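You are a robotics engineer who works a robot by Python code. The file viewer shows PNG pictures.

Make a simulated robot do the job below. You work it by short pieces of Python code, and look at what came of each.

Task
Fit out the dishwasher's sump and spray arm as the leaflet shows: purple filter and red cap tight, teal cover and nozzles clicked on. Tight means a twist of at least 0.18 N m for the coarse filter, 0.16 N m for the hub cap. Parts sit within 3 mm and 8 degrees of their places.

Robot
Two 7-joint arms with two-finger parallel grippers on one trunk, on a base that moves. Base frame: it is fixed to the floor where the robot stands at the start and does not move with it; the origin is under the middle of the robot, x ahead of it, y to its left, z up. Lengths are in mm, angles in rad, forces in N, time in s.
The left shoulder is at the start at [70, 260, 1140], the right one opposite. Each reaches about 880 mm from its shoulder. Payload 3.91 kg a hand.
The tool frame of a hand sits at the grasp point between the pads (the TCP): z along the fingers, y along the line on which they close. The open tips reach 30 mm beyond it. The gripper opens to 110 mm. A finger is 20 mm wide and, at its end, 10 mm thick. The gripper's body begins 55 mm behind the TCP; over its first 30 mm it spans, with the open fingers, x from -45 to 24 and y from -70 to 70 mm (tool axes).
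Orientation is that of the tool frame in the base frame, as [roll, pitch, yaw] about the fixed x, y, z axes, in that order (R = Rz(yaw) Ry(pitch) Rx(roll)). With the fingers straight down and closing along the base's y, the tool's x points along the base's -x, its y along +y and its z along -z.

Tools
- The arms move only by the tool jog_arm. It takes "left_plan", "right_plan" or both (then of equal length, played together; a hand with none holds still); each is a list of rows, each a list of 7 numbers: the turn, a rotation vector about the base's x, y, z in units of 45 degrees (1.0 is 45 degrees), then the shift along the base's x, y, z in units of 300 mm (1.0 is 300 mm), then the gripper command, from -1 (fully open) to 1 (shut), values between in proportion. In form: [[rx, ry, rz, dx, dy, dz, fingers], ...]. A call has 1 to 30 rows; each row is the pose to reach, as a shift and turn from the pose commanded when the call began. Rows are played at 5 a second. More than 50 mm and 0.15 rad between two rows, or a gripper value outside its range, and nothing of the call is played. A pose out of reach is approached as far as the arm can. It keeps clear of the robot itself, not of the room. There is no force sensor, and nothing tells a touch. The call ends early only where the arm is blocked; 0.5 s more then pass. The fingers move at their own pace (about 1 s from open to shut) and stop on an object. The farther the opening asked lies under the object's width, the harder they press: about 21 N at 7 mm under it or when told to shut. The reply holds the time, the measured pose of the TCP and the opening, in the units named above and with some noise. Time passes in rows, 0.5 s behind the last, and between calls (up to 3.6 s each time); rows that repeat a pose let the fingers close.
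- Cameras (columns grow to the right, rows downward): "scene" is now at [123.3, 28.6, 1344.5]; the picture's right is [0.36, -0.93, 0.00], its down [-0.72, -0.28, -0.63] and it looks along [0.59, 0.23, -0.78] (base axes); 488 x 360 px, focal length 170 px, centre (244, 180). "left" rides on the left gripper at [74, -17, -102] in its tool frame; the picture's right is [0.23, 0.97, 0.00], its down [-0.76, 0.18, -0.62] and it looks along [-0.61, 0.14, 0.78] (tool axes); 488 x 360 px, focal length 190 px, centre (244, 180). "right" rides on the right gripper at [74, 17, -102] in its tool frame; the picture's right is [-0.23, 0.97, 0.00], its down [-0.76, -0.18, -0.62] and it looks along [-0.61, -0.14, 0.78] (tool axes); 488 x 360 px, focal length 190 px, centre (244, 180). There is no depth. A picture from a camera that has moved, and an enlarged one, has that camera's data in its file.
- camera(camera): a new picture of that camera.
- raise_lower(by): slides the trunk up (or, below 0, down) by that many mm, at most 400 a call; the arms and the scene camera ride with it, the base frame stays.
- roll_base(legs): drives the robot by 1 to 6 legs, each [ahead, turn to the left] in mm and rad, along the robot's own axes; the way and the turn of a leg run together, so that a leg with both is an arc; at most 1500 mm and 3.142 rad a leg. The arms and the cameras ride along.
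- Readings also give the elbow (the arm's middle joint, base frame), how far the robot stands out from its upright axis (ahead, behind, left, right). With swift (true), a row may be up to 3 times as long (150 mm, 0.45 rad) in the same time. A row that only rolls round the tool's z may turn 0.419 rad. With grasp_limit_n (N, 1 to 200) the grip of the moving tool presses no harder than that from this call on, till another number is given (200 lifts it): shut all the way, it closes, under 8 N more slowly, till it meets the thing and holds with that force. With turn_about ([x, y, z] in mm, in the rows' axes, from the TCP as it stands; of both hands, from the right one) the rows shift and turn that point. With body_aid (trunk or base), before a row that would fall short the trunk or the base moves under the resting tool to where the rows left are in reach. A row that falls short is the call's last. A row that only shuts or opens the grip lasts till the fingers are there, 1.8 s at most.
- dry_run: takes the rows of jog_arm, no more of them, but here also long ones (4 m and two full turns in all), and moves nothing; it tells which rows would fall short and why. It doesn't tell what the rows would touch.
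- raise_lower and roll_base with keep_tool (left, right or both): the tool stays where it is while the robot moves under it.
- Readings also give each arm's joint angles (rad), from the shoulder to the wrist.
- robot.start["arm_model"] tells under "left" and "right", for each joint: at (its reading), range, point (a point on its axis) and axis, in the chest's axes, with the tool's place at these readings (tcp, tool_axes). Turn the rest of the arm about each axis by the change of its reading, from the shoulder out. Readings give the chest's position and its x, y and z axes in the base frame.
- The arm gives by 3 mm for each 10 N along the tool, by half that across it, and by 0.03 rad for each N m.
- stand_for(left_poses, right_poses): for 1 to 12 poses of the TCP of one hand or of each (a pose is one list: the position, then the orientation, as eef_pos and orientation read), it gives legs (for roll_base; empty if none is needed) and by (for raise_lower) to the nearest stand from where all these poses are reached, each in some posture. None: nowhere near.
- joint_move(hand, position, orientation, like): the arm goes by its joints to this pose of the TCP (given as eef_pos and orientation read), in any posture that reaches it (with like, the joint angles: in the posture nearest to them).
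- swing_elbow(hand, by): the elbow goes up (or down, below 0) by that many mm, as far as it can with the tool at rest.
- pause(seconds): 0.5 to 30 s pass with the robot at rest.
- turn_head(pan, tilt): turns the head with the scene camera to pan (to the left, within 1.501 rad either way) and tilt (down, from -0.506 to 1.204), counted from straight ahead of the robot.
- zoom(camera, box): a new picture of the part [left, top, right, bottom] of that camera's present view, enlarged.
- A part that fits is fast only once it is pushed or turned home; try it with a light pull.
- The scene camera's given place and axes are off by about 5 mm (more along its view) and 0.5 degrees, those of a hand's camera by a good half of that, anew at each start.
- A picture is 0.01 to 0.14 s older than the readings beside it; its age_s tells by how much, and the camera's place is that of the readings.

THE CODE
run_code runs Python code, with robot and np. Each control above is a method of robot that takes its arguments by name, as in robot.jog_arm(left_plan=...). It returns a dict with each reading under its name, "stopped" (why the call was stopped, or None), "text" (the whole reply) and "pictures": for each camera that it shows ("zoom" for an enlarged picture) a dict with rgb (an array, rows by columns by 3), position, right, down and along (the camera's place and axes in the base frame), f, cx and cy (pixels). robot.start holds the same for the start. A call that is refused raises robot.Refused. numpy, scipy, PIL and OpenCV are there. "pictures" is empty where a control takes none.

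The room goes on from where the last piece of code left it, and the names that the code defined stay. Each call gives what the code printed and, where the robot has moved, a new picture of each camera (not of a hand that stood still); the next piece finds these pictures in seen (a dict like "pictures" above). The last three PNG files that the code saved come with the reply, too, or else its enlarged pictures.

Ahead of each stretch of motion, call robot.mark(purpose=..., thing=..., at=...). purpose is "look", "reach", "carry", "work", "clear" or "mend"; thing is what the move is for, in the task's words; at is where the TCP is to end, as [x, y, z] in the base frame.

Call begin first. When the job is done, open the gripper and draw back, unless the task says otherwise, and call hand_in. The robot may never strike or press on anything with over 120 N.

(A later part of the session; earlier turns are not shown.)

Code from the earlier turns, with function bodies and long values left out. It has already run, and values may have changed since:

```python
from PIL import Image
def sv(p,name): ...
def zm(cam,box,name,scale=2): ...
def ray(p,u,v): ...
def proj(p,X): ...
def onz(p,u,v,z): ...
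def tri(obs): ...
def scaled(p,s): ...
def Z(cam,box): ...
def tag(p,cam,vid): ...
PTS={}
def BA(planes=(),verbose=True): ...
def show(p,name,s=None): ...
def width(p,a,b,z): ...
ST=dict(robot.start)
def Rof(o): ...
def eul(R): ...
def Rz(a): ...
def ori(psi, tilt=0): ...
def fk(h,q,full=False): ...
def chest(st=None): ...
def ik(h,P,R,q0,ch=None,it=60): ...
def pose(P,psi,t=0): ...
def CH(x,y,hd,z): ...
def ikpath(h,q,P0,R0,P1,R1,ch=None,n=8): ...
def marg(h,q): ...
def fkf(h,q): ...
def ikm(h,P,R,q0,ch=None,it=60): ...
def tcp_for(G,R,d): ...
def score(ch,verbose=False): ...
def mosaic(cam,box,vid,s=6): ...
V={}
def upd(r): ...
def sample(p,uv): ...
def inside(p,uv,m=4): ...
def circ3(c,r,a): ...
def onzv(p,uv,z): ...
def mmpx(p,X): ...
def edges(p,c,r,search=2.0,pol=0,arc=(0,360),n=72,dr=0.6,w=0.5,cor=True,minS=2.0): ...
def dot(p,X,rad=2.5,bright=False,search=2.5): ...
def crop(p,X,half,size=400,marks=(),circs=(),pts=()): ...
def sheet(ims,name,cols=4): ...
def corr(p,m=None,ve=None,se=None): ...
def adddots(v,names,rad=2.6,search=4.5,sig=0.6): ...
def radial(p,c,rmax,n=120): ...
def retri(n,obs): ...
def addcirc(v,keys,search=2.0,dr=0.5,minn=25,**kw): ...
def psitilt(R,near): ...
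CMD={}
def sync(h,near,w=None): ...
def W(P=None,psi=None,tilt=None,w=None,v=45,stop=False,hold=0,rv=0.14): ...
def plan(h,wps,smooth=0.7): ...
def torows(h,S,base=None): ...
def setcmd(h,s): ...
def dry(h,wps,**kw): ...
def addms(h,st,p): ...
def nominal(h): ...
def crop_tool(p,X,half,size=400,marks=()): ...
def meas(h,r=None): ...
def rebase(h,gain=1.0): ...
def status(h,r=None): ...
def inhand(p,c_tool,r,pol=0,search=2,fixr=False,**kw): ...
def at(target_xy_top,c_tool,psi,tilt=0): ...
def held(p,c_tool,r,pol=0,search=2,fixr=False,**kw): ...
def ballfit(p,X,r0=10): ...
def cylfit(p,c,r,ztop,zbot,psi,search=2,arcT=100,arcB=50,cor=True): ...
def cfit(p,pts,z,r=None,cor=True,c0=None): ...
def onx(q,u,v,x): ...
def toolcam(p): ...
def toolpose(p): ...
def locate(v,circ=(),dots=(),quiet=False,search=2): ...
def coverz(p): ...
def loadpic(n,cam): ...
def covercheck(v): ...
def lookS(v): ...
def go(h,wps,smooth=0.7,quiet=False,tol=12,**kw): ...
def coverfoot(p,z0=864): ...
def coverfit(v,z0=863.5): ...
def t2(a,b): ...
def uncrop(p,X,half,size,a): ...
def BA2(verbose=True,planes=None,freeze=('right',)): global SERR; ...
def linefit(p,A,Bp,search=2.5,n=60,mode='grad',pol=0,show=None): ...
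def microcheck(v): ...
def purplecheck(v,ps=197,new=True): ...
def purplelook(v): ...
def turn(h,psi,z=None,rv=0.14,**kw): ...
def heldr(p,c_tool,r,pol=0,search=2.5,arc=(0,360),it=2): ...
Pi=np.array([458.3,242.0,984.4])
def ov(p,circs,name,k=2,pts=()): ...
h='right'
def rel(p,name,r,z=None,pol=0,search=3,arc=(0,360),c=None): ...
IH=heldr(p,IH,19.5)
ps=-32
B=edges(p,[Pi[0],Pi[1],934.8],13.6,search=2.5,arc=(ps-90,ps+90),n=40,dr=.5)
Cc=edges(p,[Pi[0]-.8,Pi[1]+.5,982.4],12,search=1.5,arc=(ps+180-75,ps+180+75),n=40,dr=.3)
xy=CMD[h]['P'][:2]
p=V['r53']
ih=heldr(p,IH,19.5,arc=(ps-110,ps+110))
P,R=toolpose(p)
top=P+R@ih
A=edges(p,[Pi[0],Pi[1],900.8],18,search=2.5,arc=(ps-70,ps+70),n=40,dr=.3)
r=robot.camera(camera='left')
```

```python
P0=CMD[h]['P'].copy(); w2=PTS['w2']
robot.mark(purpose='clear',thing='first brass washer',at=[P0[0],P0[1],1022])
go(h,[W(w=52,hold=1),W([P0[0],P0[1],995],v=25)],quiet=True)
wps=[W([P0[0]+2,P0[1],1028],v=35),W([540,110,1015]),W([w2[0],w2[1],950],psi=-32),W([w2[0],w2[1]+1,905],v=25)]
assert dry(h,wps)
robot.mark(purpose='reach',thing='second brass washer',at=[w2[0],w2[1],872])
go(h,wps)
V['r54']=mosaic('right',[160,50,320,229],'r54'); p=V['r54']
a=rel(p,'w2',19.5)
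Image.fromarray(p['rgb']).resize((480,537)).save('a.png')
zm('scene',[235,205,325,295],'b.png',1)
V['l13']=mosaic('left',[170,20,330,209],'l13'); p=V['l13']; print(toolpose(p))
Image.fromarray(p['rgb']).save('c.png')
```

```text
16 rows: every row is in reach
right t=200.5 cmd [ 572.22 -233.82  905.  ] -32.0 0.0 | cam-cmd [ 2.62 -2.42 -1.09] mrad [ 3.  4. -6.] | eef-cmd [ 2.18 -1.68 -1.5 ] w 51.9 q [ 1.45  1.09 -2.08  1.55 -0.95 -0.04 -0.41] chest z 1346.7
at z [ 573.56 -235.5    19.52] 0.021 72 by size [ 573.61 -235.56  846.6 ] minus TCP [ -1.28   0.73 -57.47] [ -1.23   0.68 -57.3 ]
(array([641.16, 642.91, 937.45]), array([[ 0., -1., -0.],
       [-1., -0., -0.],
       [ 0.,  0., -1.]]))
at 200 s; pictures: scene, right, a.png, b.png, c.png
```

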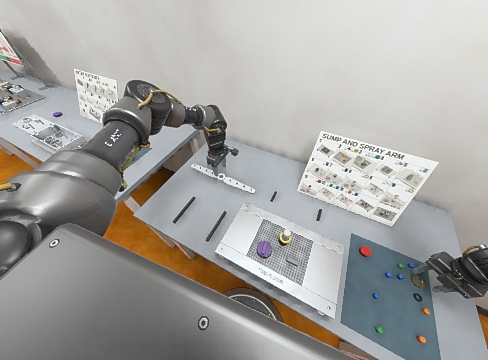

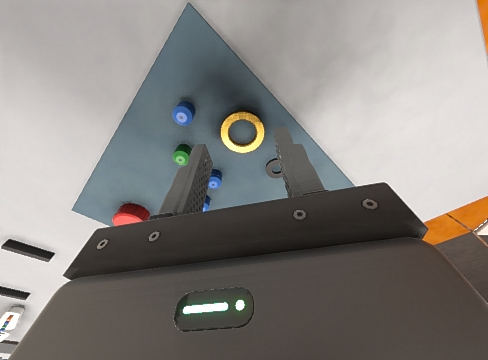

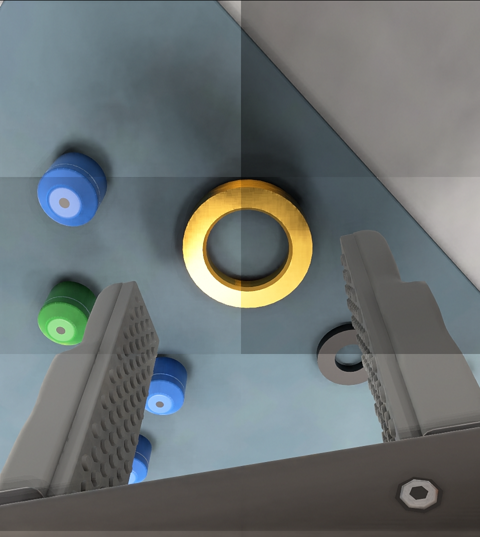

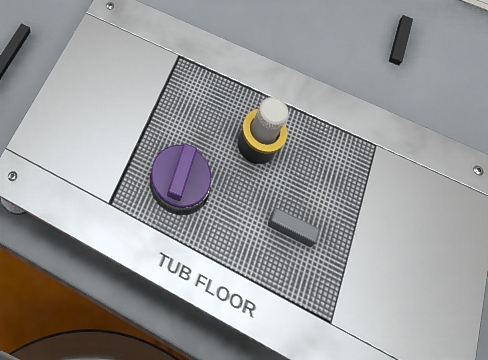

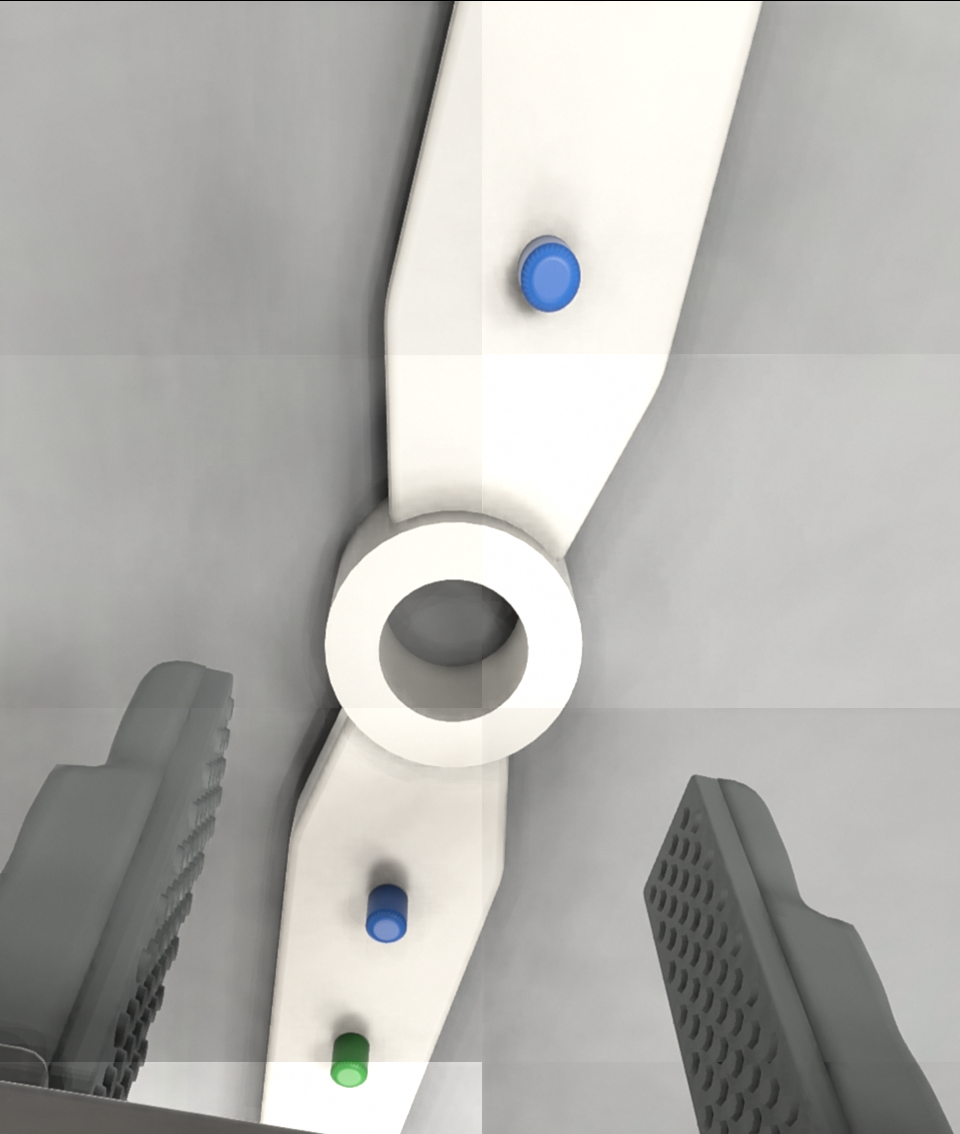

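```python
p=V['l13']; P,R=toolpose(p)
hub=np.array([640.6,642.6,862.4])
A=edges(p,hub,21,search=3,dr=.8); B=edges(p,hub,12.3,search=3,dr=.6)
xa=cfit(p,A,862.4);xb=cfit(p,B,862.4);print(xa,xb)
Cc=edges(p,[xb[0][0],xb[0][1],838.4],12.3,search=2,arc=(90-55,90+55),dr=.4,n=30);xc=cfit(p,Cc,838.4,r=xb[0][2],c0=xb[0][:2]);print(xc,cfit(p,Cc,838.4,c0=xb[0][:2]))
ov(p,[],'a.png',k=1,pts=np.vstack([A,B,Cc]))
print('hub-TCP',np.r_[xa[0][:2],862.4]-P)
# peg tops
for d in(-55,55,95):
    c=np.array([640.6,642.6+d,866.4]); e=edges(p,c,2.3,search=2.5,dr=.5,w=.3,n=36); print(d,cfit(p,e,866.4))
print(np.degrees(np.arctan2(R[1,0],R[0,0])))
```

```text
(array([640.67, 642.25,  20.99]), 0.023, 71) (array([640.69, 642.3 ,  12.2 ]), 0.017, 72)
(array([640.57, 643.08,  12.2 ]), 0.024, 28) (array([640.56, 642.9 ,  12.36]), 0.017, 28)
hub-TCP [ -0.49  -0.65 -75.05]
-55 (array([640.09, 587.68,   2.88]), 0.05, 19)
55 (array([640.09, 697.58,   2.79]), 0.052, 22)
95 (array([639.92, 737.51,   2.74]), 0.069, 26)
-89.76175029497327
at 200 s; pictures: a.png
```

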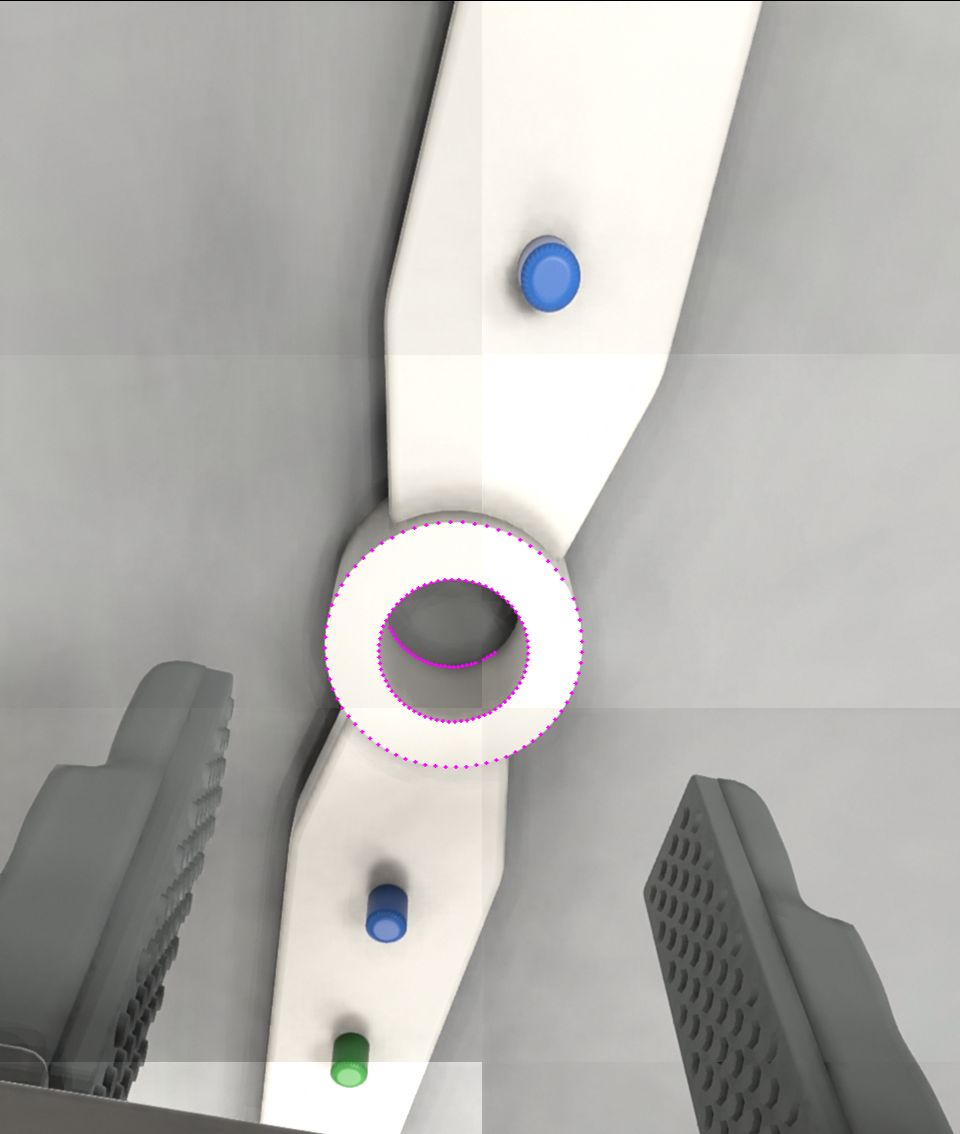

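```python
h='left'; P0=CMD[h]['P'].copy(); G=P0+[-0.3,-0.5,-63.8]
robot.mark(purpose='reach',thing='spray arm',at=list(G))
go(h,[W(G+[0,0,12],v=22),W(G,v=7)],tol=7)
V['l14']=mosaic('left',[170,70,330,209],'l14'); p=V['l14']
a=rel(p,'hub',21,c=hub); P,R=toolpose(p); print(R.T@a[1])
Image.fromarray(p['rgb']).save('a.png')
```

```text
left t=202.1 cmd [639.97 641.84 876.2 ] -89.8 0.0 | cam-cmd [ 0.27 -1.1  -2.57] mrad [2. 1. 1.] | eef-cmd [ 0.63 -2.04 -2.2 ] w 59.0 q [ 1.43  0.4  -2.27  0.94 -0.86  0.29 -2.56] chest z 1346.7
at z [640.   640.61  20.81] 0.023 71 by size [639.83 641.29 861.38] minus TCP [ -0.24  -0.13 -11.23] [ -0.42   0.55 -12.26]
[-0.53  0.41 12.26]
at 202 s; pictures: scene, left, a.png
```

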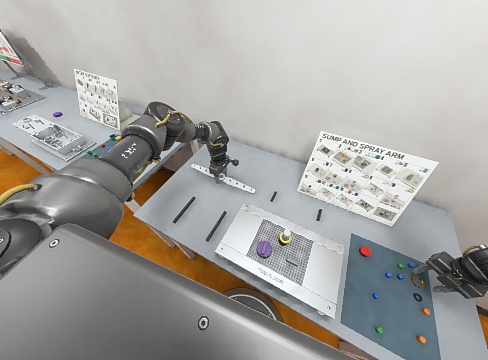

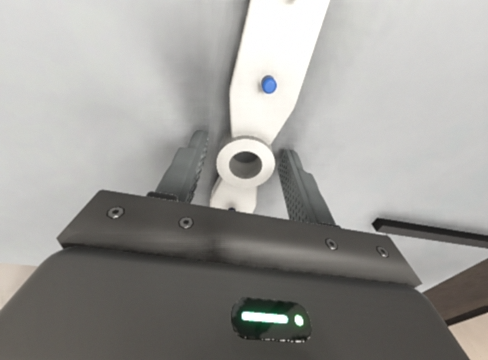

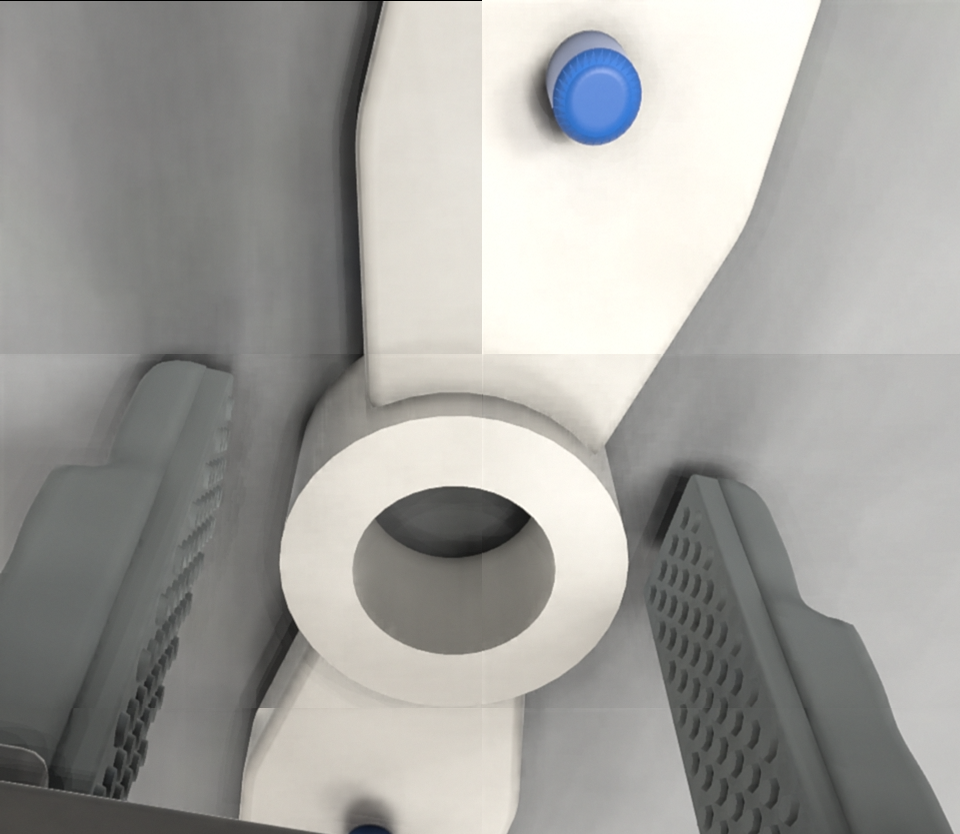

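```python
P0=CMD[h]['P'].copy()
T=np.array([Pi[0],Pi[1],984.4+10+36.3+2.3])
wps=[W(P0+[0,0,30],v=15),W([630,630,985],v=40),W([540,480,1055]),W(T+[0,0,22],psi=-88.9),W(T,v=12)]
print(dry(h,wps)); print(dry(h,wps+[W(T-[0,0,60])]))
go(h,[W(w=0,hold=1)])
V['l15']=mosaic('left',[170,70,330,209],'l15'); p=V['l15']
IHL=heldr(p,[-.5,0,12.2],21)
Image.fromarray(p['rgb']).resize((480,417)).save('a.png')
```

```text
18 rows: every row is in reach
True
19 rows: every row is in reach
True
left t=203.3 cmd [639.97 641.84 876.2 ] -89.8 0.0 | cam-cmd [ 0.53 -1.01 -2.87] mrad [1. 0. 0.] | eef-cmd [ 0.93 -2.04 -2.5 ] w 40.6 q [ 1.42  0.4  -2.27  0.94 -0.86  0.3  -2.56] chest z 1346.7
held [-0.99 -0.05 11.99] world [640.54 641.84 861.34] err 0.03 66
at 203 s; pictures: scene, left, a.png
```

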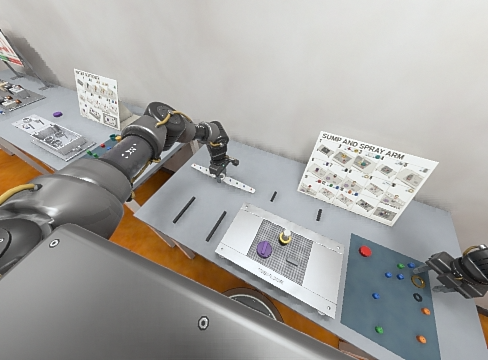

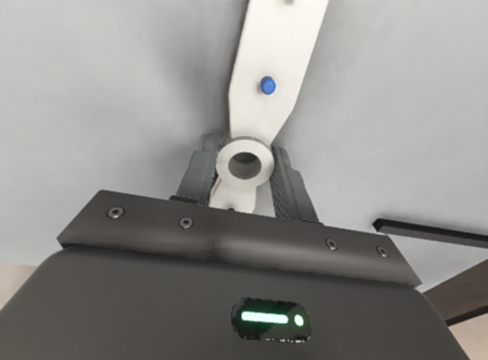

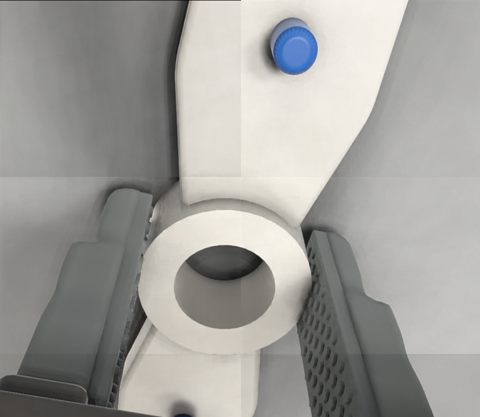

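```python
T=at([Pi[0],Pi[1],984.4+9+24],IHL,-88.9)+[0,0.5,2.3]
wps=[W(P0+[0,0,30],v=15),W([630,630,985],v=35),W([540,480,1055],v=40),W(T+[0,0,22],psi=-88.9,v=40),W(T,v=12)]
robot.mark(purpose='carry',thing='spray arm',at=[T[0],T[1],977])
go(h,wps)
V['l16']=mosaic('left',[130,20,370,209],'l16'); p=V['l16']
ih=heldr(p,IHL,21); P,R=toolpose(p)
ov(p,[([Pi[0],Pi[1],900.8],18),([Pi[0],Pi[1],940.8],19.5),([Pi[0],Pi[1],982.4],12),(PTS['M'],27.05)],'a.png',k=1)
V['s10']=mosaic('scene',[240,195,321,255],'s10'); ov(V['s10'],[([Pi[0],Pi[1],940.8],19.5),([Pi[0],Pi[1],982.4],12)],'b.png',k=2)
```

```text
left t=207.8 cmd [ 458.27  241.51 1031.69] -88.9 0.0 | cam-cmd [ 1.15 -1.35 -0.37] mrad [ 1. -0. -1.] | eef-cmd [ 1.93 -1.11  0.61] w 40.6 q [ 1.69 -0.13 -1.9   1.85 -1.21  0.02 -1.28] chest z 1346.9
held [-0.95 -0.05 12.03] world [ 459.45  241.13 1019.29] err 0.029 64
at 208 s; pictures: scene, left, a.png, b.png
```

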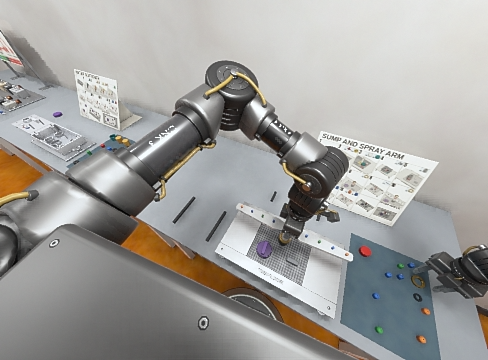

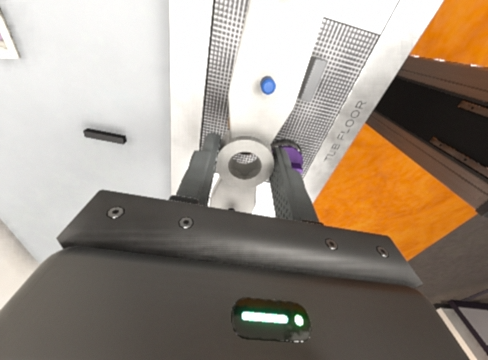

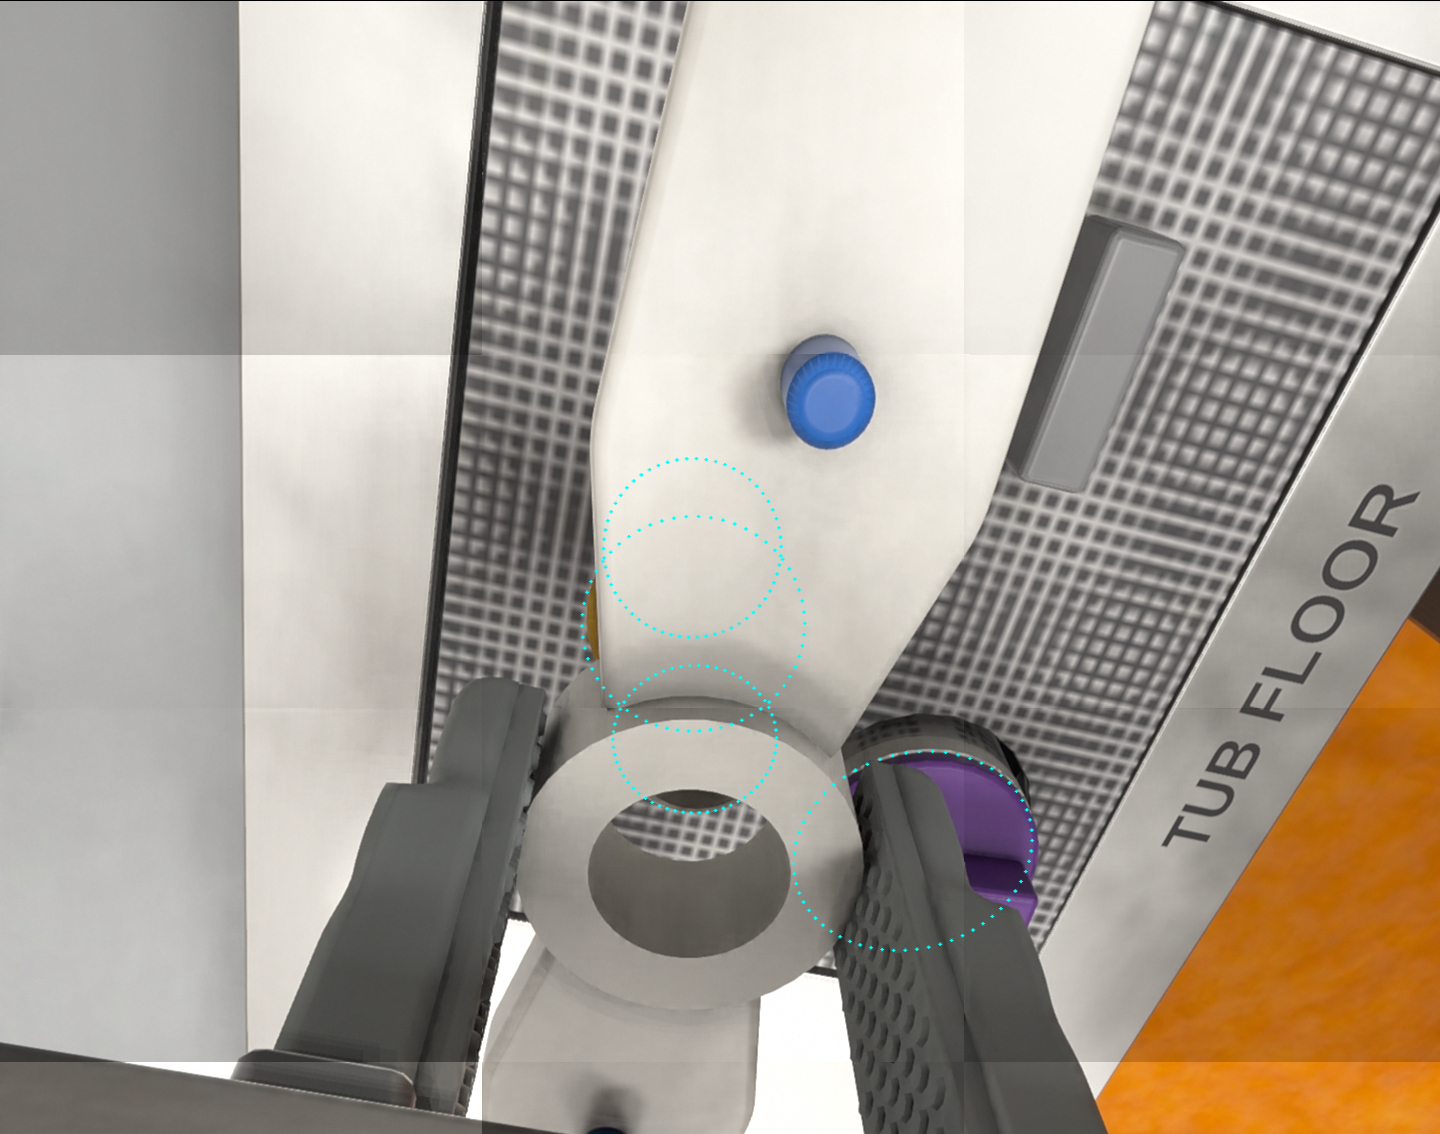

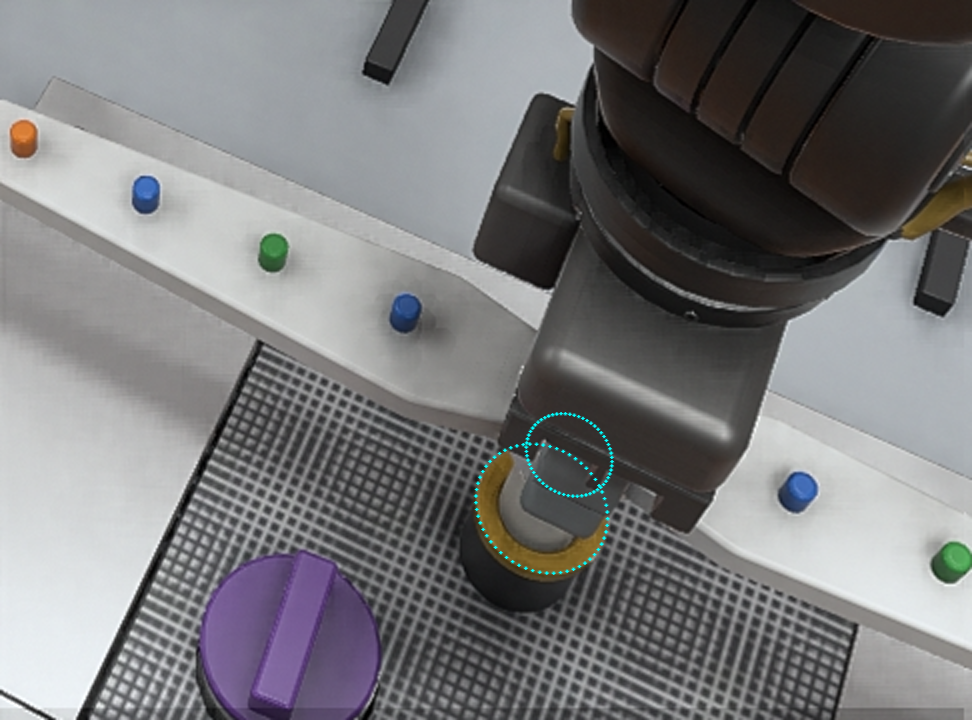

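```python
p=V['l16']; q=corr(p)
A=edges(p,[458,241.2,982.4],12,search=.8,arc=(90-30,90+25),n=24,dr=.1,w=.4); print('rim',cfit(p,A,982.4,r=12,c0=np.array(Pi)))
B=edges(p,[458,241.2,940.8],19.5,search=.8,arc=(-22,15),n=20,dr=.1,w=.4); print('washer',cfit(p,B,940.8,r=19.5,c0=np.array(Pi)), np.linalg.norm(onzv(q,B,940.8)[:,:2]-[458.3,241.2],axis=1).mean())
M_=edges(p,PTS['M'],27.05,search=1.5,arc=(-160,-50),n=40,dr=.1,w=.4); print('M',cfit(p,M_,PTS['M'][2],r=27.05,c0=PTS['M']),PTS['M'])
for a,b in(('c1','c4'),('c2','c3'),('c3','c4')):
    pass
sheet([crop(p,[458,250,982],22,700,pts=np.vstack([A,B])),crop(p,PTS['M'],35,700,pts=M_)],'a.png',2)
# hub bottom and pegs in tool frame
P,R=toolpose(p); top=P+R@ih
Cc=edges(p,top+R[:,2]*24,12.2,search=1.5,arc=(90-40,90+40),dr=.2,n=30);print('bottom',cfit(p,Cc,top[2]-24,r=12.2,c0=top),top)
e=edges(p,top+[1,-55,4],2.8,search=2.5,dr=.4,w=.3,n=36); print('peg',cfit(p,e,top[2]+4))
```

```text
rim (array([457.6 , 241.09,  12.  ]), 0.03, 19)
washer (array([457.69, 240.81,  19.5 ]), 0.037, 16) 18.894647809074154
M (array([392.84, 292.32,  27.05]), 0.042, 33) [393.4 292.3 914.5]
bottom (array([459.09, 242.26,  12.2 ]), 0.077, 27) [ 459.45  241.13 1019.29]
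peg (array([459.92, 186.4 ,   3.09]), 0.075, 25)
at 208 s; pictures: a.png
```

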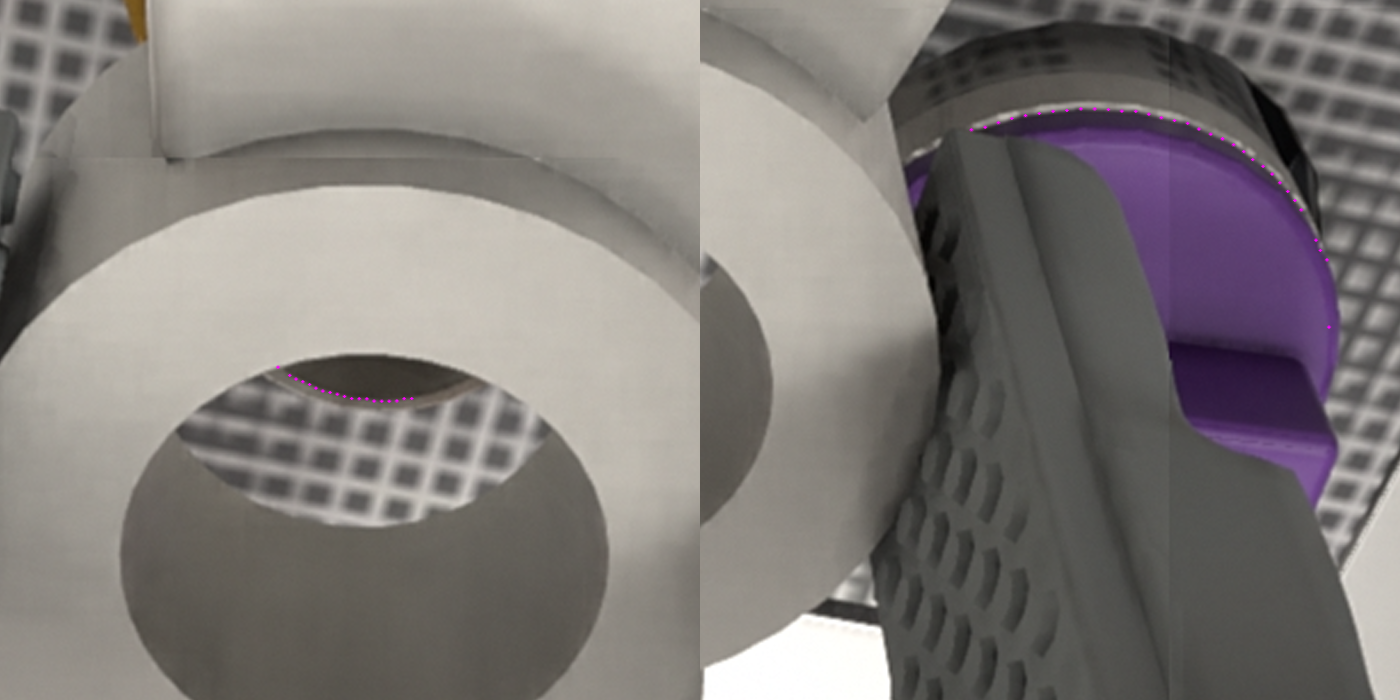

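```python
P0=CMD[h]['P'].copy(); xy=P0[:2]+[-1.9,0.4]
go(h,[W([xy[0],xy[1],P0[2]-6],v=5),W([xy[0],xy[1],P0[2]-21],v=4)],tol=6)
V['l17']=mosaic('left',[170,70,330,209],'l17'); p=V['l17']
ih=heldr(p,IHL,21); P,R=toolpose(p)
M_=edges(p,PTS['M'],27.05,search=1.5,arc=(-160,-50),n=40,dr=.1,w=.4); print('M',cfit(p,M_,PTS['M'][2],r=27.05,c0=PTS['M']),PTS['M'])
Image.fromarray(p['rgb']).save('a.png')
```

```text
left t=209.5 cmd [ 456.37  241.91 1010.69] -88.9 0.0 | cam-cmd [ 2.76 -1.9  -0.33] mrad [-2. -5.  3.] | eef-cmd [ 1.53 -2.01  0.41] w 40.6 q [ 1.65 -0.13 -1.93  1.85 -1.19 -0.03 -1.28] chest z 1347.3
held [-1.02 -0.05 12.12] world [459.23 241.   998.24] err 0.027 63
M (array([394.47, 291.69,  27.05]), 0.033, 25) [393.4 292.3 914.5]
at 210 s; pictures: scene, left, a.png
```

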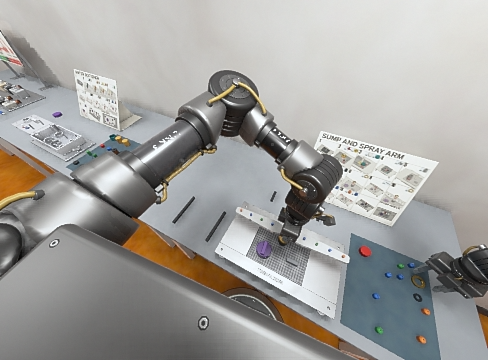

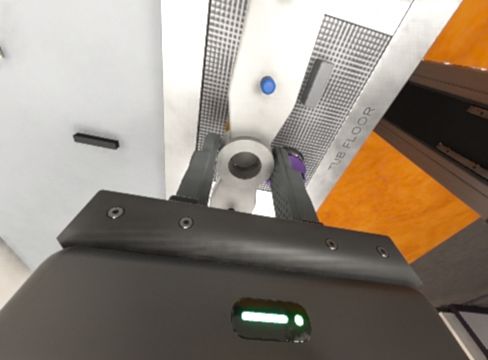

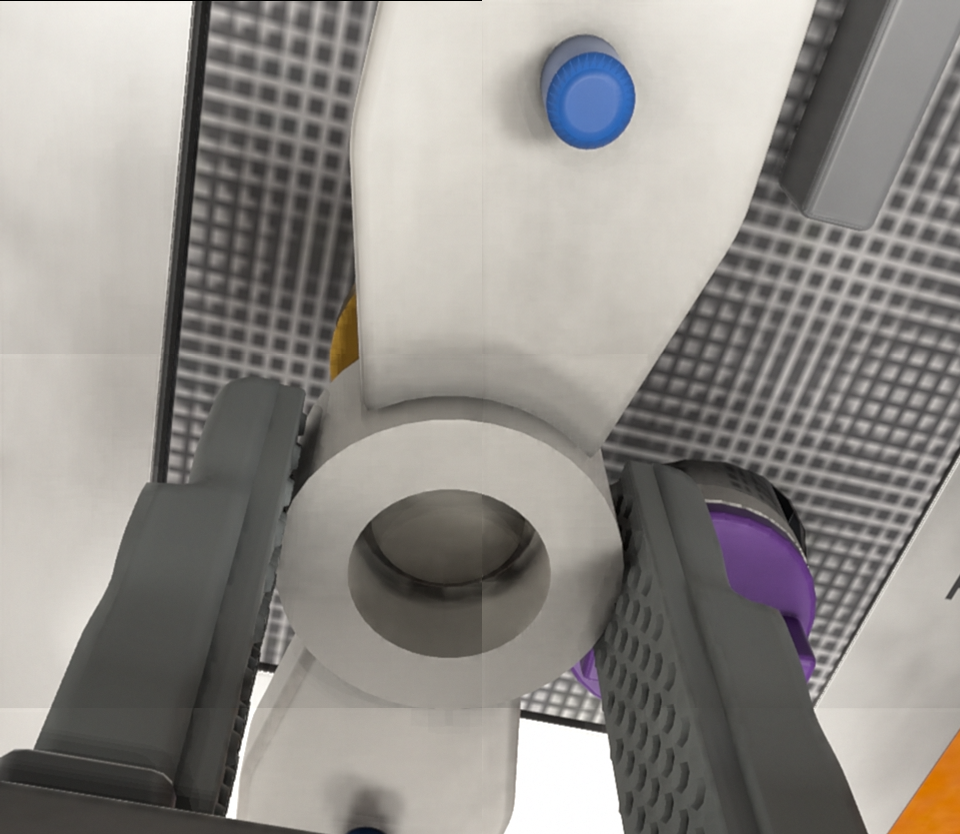

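```python
P0=CMD[h]['P'].copy(); xy=P0[:2]+[0.2,0.2]
go(h,[W([xy[0],xy[1],983],v=8),W([xy[0],xy[1],975.3],v=4)],tol=7)
V['l18']=mosaic('left',[130,0,370,209],'l18'); p=V['l18']
ih=heldr(p,IHL,21); P,R=toolpose(p); top=P+R@ih
e=edges(p,top+[1,-55,4],2.9,search=2.5,dr=.4,w=.3,n=36); x=cfit(p,e,top[2]+4); print('peg',x,'heading',np.degrees(np.arctan2(top[1]-x[0][1],top[0]-x[0][0])))
print(linefit(p,PTS['c4']+[0,15,0],PTS['c4']+[-1.5,80,0]))
Image.fromarray(p['rgb']).resize((960,836)).save('a.png')
zm('scene',[235,195,355,285],'b.png',2)
```

```text
left t=211.3 cmd [456.57 242.11 975.3 ] -88.9 0.0 | cam-cmd [ 1.17 -1.28  1.03] mrad [-1. -2.  4.] | eef-cmd [ 2.13 -1.61  2.  ] w 40.6 q [ 1.58 -0.14 -1.98  1.79 -1.16 -0.08 -1.33] chest z 1347.5
held [-1.05 -0.03 12.2 ] world [457.77 241.86 964.13] err 0.039 52
peg (array([458.59, 187.23,   3.09]), 0.064, 28) heading 90.85576521177903
(array([508.46, 157.16, 900.67]), array([506.9 , 222.16, 900.67]), 91.38, 0.03, 57)
at 211 s; pictures: scene, left, a.png, b.png
```

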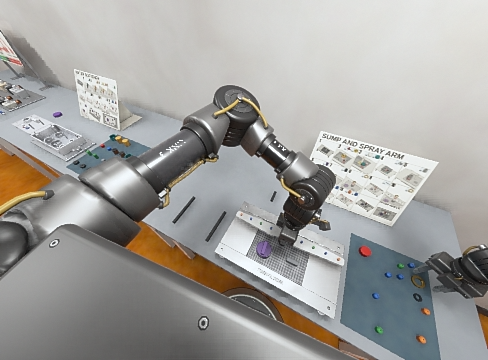

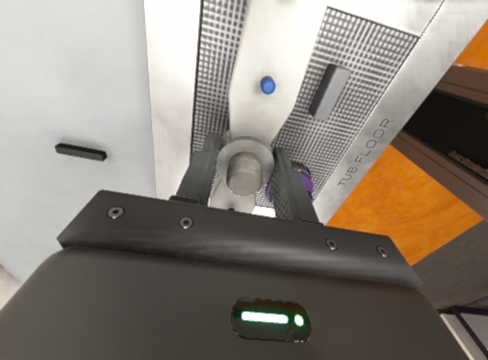

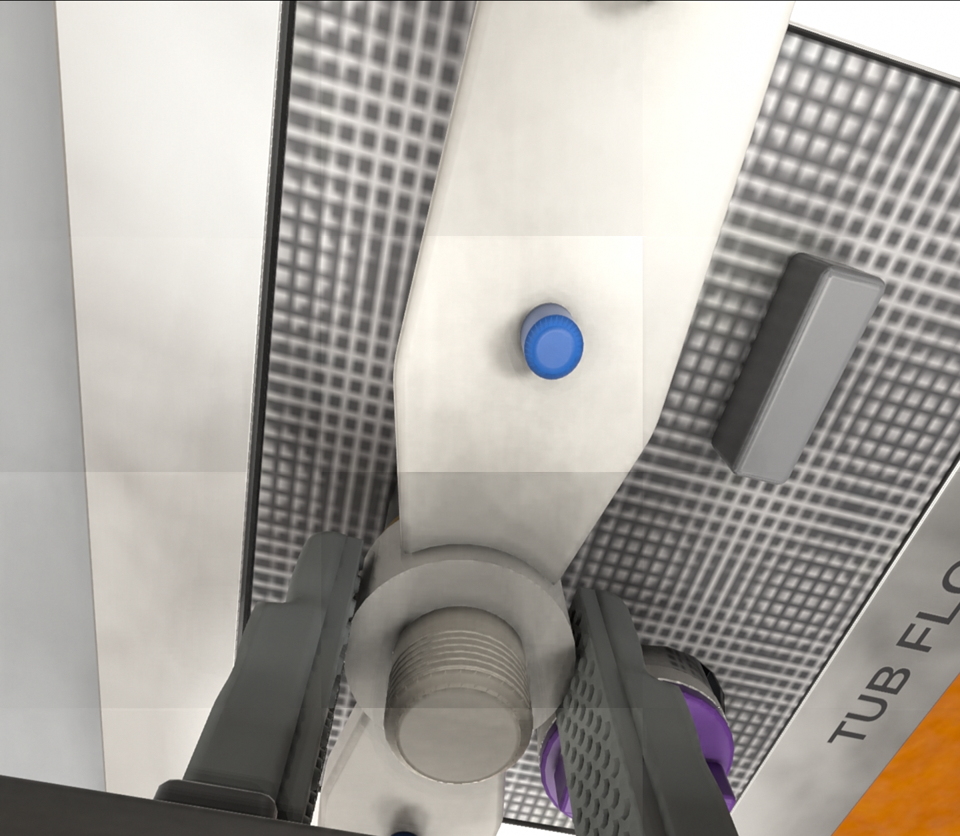

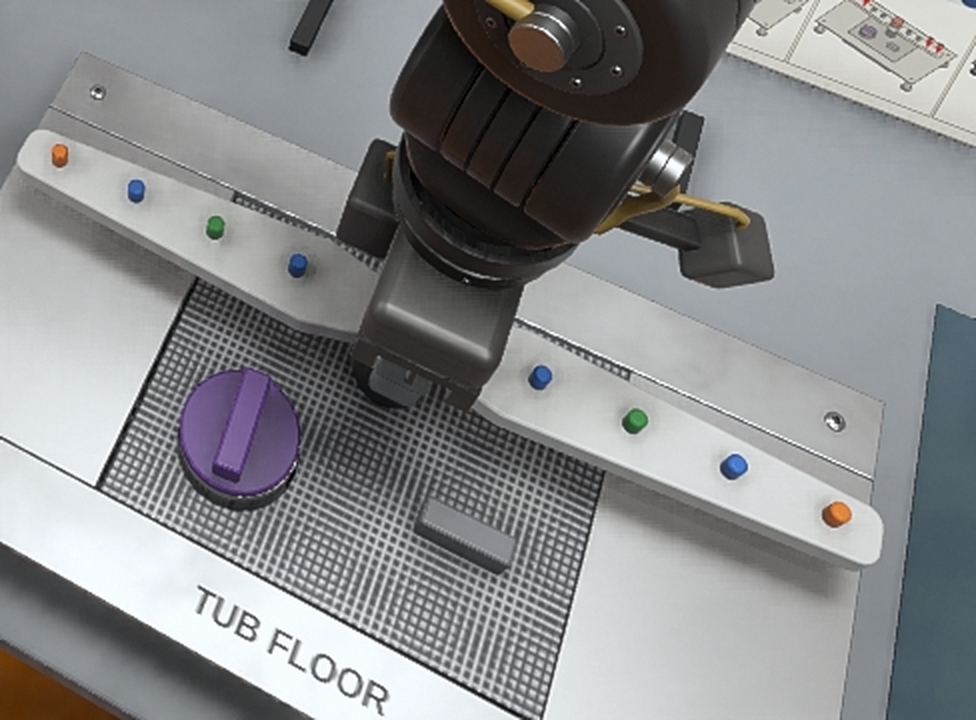

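```python
h='left'; P0=CMD[h]['P'].copy()
wps=[W([P0[0]+1,P0[1],1000],v=20),W([P0[0]+2,P0[1]+2,1045],v=35),W([480,420,1075]),W([480,660,1075])]
assert dry(h,wps)
robot.mark(purpose='clear',thing='spray arm',at=[480,660,1075])
go(h,[W(w=58,hold=1)]+wps)
h='right'
V['r55']=mosaic('right',[200,80,281,190],'r55'); p=V['r55']
a=rel(p,'w2',19.5)
P0=CMD[h]['P'].copy(); G=P0+a[1]+[0,-0.5,25.6]; print(G)
robot.mark(purpose='reach',thing='second brass washer',at=list(G))
go(h,[W(G+[0,0,8],v=14,w=50),W(G,v=5)],tol=6)
V['r56']=mosaic('right',[200,80,281,190],'r56'); p=V['r56']
a=rel(p,'w2',19.5); P,R=toolpose(p); print(R.T@a[1])
Image.fromarray(p['rgb']).save('a.png')
zm('scene',[235,195,355,285],'b.png',2)
```

```text
14 rows: every row is in reach
left t=215.5 cmd [ 480.  660. 1075.] -88.9 0.0 | cam-cmd [-0.02 -1.38 -1.57] mrad [ 0. -3.  2.] | eef-cmd [-0.4 -1.3 -1. ] w 57.4 q [ 1.9   0.94 -2.11  1.99 -1.24  0.07 -2.23] chest z 1349.5
at z [ 571.73 -235.73   19.47] 0.026 72 by size [ 571.65 -235.65  846.2 ] minus TCP [ -1.38   0.48 -57.5 ] [ -1.46   0.56 -57.74]
[ 570.76 -233.76  872.86]
right t=216.9 cmd [ 570.76 -233.76  872.86] -32.0 0.0 | cam-cmd [ 1.07 -1.44  1.4 ] mrad [-0.  5. -7.] | eef-cmd [ 1.24 -1.74 -0.06] w 50.4 q [ 1.36  1.05 -2.08  1.5  -0.88 -0.05 -0.43] chest z 1349.4
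at z [ 572.99 -235.59   19.56] 0.026 72 by size [ 573.16 -235.76  846.86] minus TCP [  1.17  -0.38 -27.82] [  1.33  -0.56 -27.4 ]
[ 1.52 -0.32 27.39]
at 217 s; pictures: scene, right, left, a.png, b.png
```

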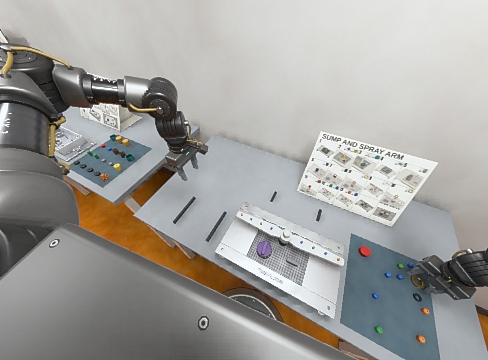

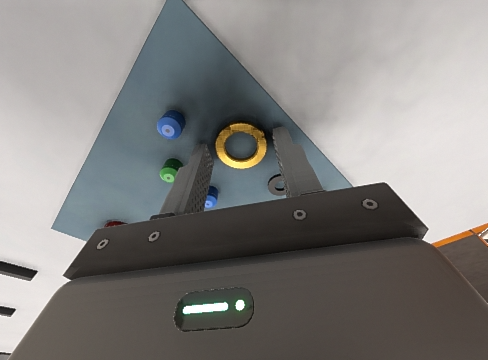

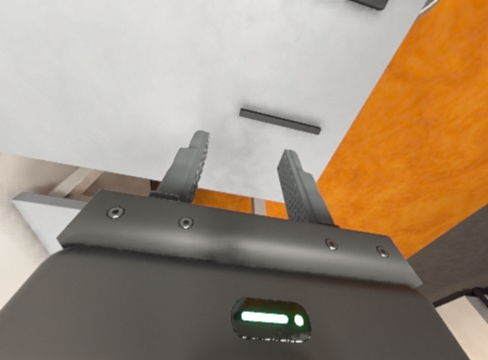

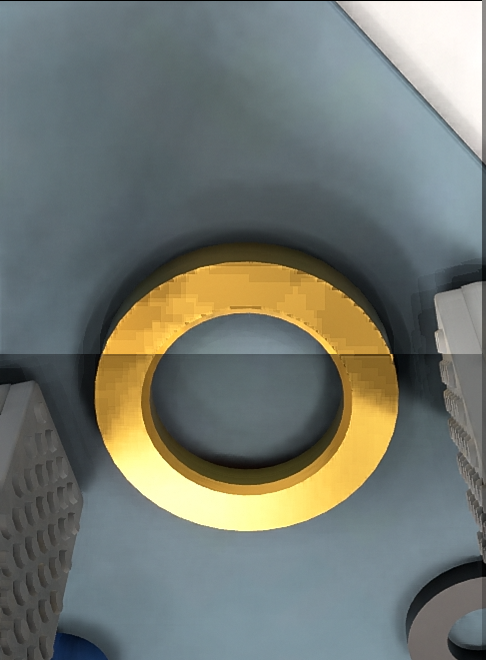

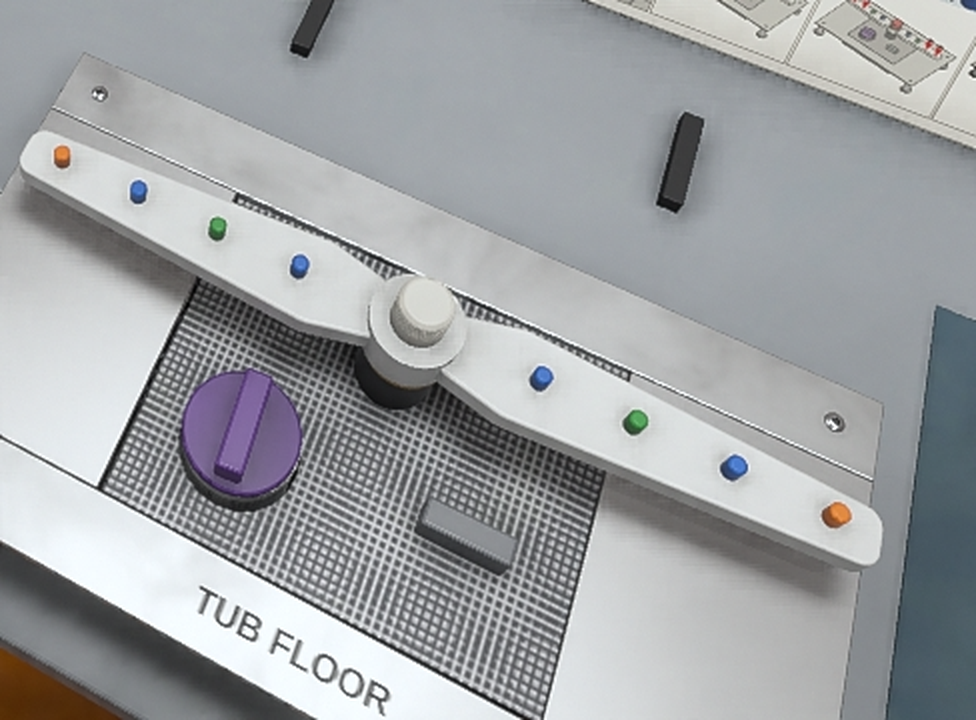

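```python
P0=CMD[h]['P']+[0.8,-0.3,-1.7]
go(h,[W(P0,v=2,w=46),W(w=0,hold=1)],smooth=0)
V['r57']=mosaic('right',[200,80,281,190],'r57'); p=V['r57']
IH=heldr(p,[0.8,-.6,26],19.5)
assert 25<IH[2]<27.2 and 36.5<ST['right_gripper_width']<39
T=at([Pi[0],Pi[1],984.4+8+6],IH,-32)+[-1.1,0.0,-0.5]
wps=[W(P0+[0,0,25],v=15),W([565,-190,960],v=40),W([535,30,1040]),W([490,170,1046]),W(T+[0,0,18]),W(T,v=12)]
assert dry(h,wps)
robot.mark(purpose='carry',thing='second brass washer',at=[T[0],T[1],996])
go(h,wps)
V['r58']=mosaic('right',[200,80,281,190],'r58'); p=V['r58']
IH=heldr(p,IH,19.5); P,R=toolpose(p); top=P+R@IH
Cc=edges(p,[Pi[0],Pi[1],982.4],12,search=2,arc=(ps+180-70,ps+180+70),n=40,dr=.3); print('pipe rim',cfit(p,Cc,982.4,r=12,c0=np.array(Pi)),cfit(p,Cc,982.4))
A=edges(p,[Pi[0],Pi[1],964.5],21,search=2,arc=(ps-60,ps+60),n=40,dr=.3); print('hub',cfit(p,A,964.5,r=21,c0=np.array(Pi)),cfit(p,A,964.5))
ov(p,[],'a.png',pts=np.vstack([A,Cc]))
```

```text
right t=218.0 cmd [ 571.56 -234.06  871.16] -32.0 0.0 | cam-cmd [ 0.94 -0.1   1.23] mrad [ 1.  2. -5.] | eef-cmd [ 0.84 -0.44  1.44] w 37.3 q [ 1.36  1.05 -2.08  1.49 -0.87 -0.05 -0.43] chest z 1348.5
held [ 1.14 -0.63 26.34] world [ 573.74 -234.22  846.06] err 0.028 70
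18 rows: every row is in reach
right t=222.0 cmd [ 455.9   242.07 1024.24] -32.0 0.0 | cam-cmd [ 0.65 -0.26 -0.13] mrad [ 2.  1. -7.] | eef-cmd [-0.1  -0.67 -0.44] w 37.3 q [ 1.67  0.02 -1.91  2.01 -1.22 -0.05  1.08] chest z 1344.7
held [ 0.97 -0.67 26.57] world [457.69 241.91 997.53] err 0.037 71
pipe rim (array([458.52, 242.99,  12.  ]), 0.087, 39) (array([458.29, 243.11,  11.8 ]), 0.05, 39)
hub (array([458.68, 242.99,  21.  ]), 0.034, 38) (array([458.69, 242.97,  20.98]), 0.032, 38)
at 222 s; pictures: scene, right, a.png
```

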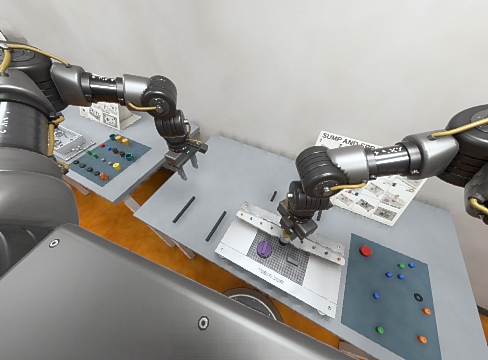

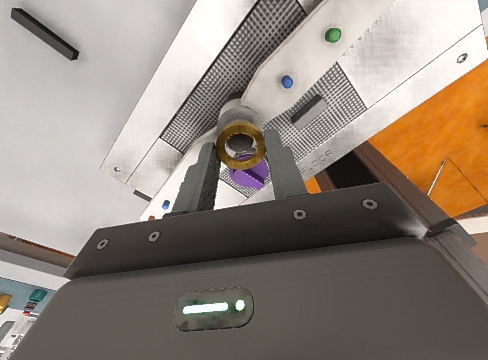

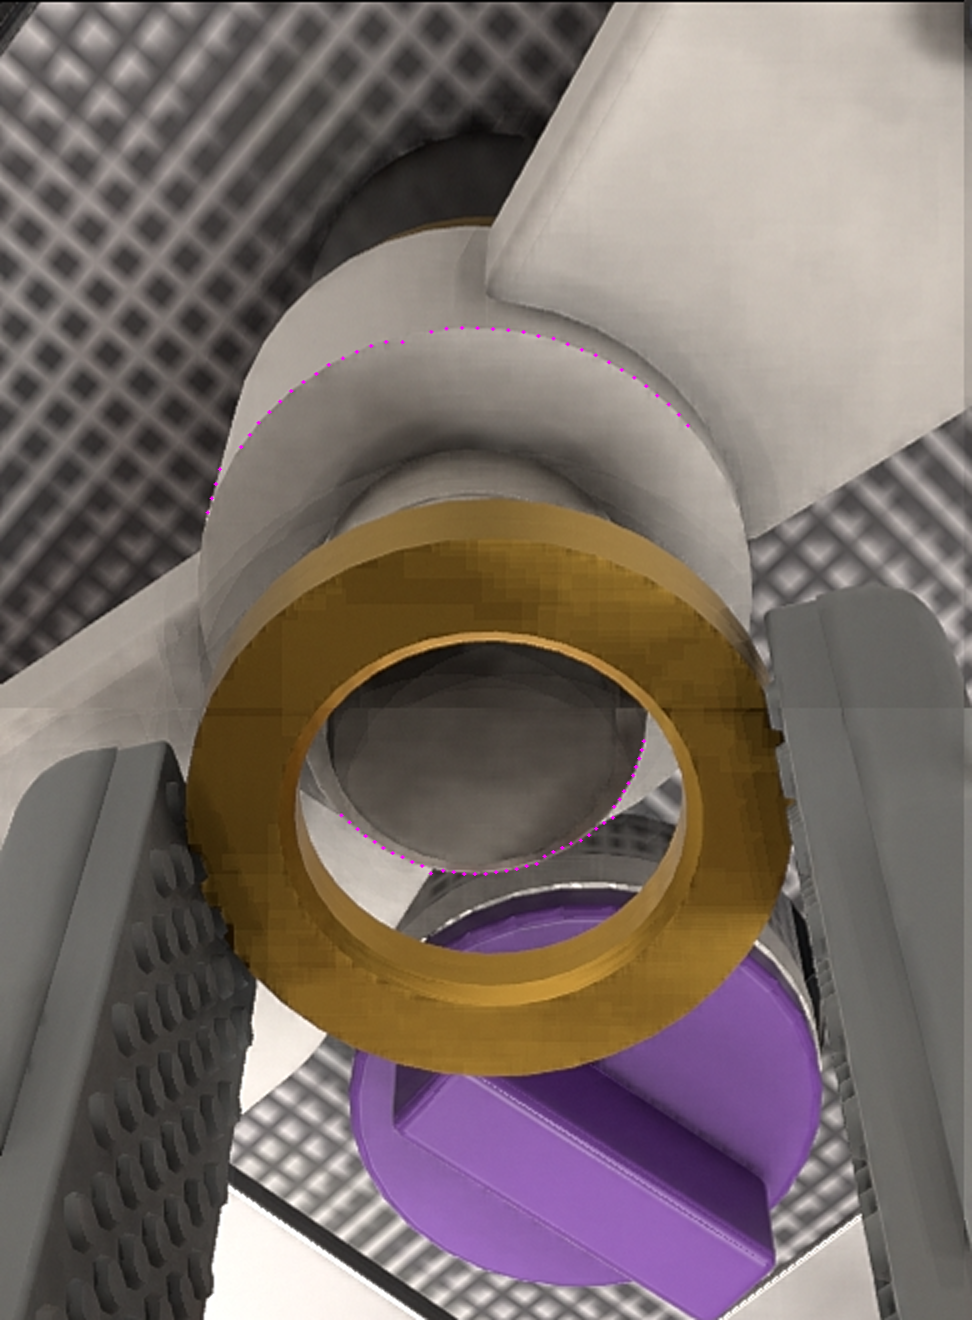

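```python
P0=CMD[h]['P'].copy(); xy=P0[:2]+[0.8,1.0]
go(h,[W([xy[0],xy[1],P0[2]-4],v=3.5),W([xy[0],xy[1],1004],v=5),W([xy[0],xy[1],996.2],v=4)],tol=6)
V['r59']=mosaic('right',[200,80,281,190],'r59'); p=V['r59']
ih=heldr(p,IH,19.5,arc=(ps-120,ps+120)); P,R=toolpose(p); top=P+R@ih
A=edges(p,[Pi[0],Pi[1],964.5],21,search=1.5,arc=(ps-60,ps+60),n=40,dr=.1); print('hub',cfit(p,A,964.5,r=21,c0=np.array(Pi)))
ov(p,[],'a.png',pts=A)
```

```text
right t=224.2 cmd [456.7  243.07 996.2 ] -32.0 0.0 | cam-cmd [-0.9   0.4   0.75] mrad [ 1.  1. -7.] | eef-cmd [ 0.7  -0.77  0.7 ] w 37.3 q [ 1.61  0.01 -1.97  1.96 -1.18 -0.11  1.04] chest z 1350.9
held [ 1.02 -0.66 26.5 ] world [456.99 243.51 970.45] err 0.04 70
hub (array([457.13, 243.56,  21.  ]), 0.018, 40)
at 224 s; pictures: scene, right, a.png
```

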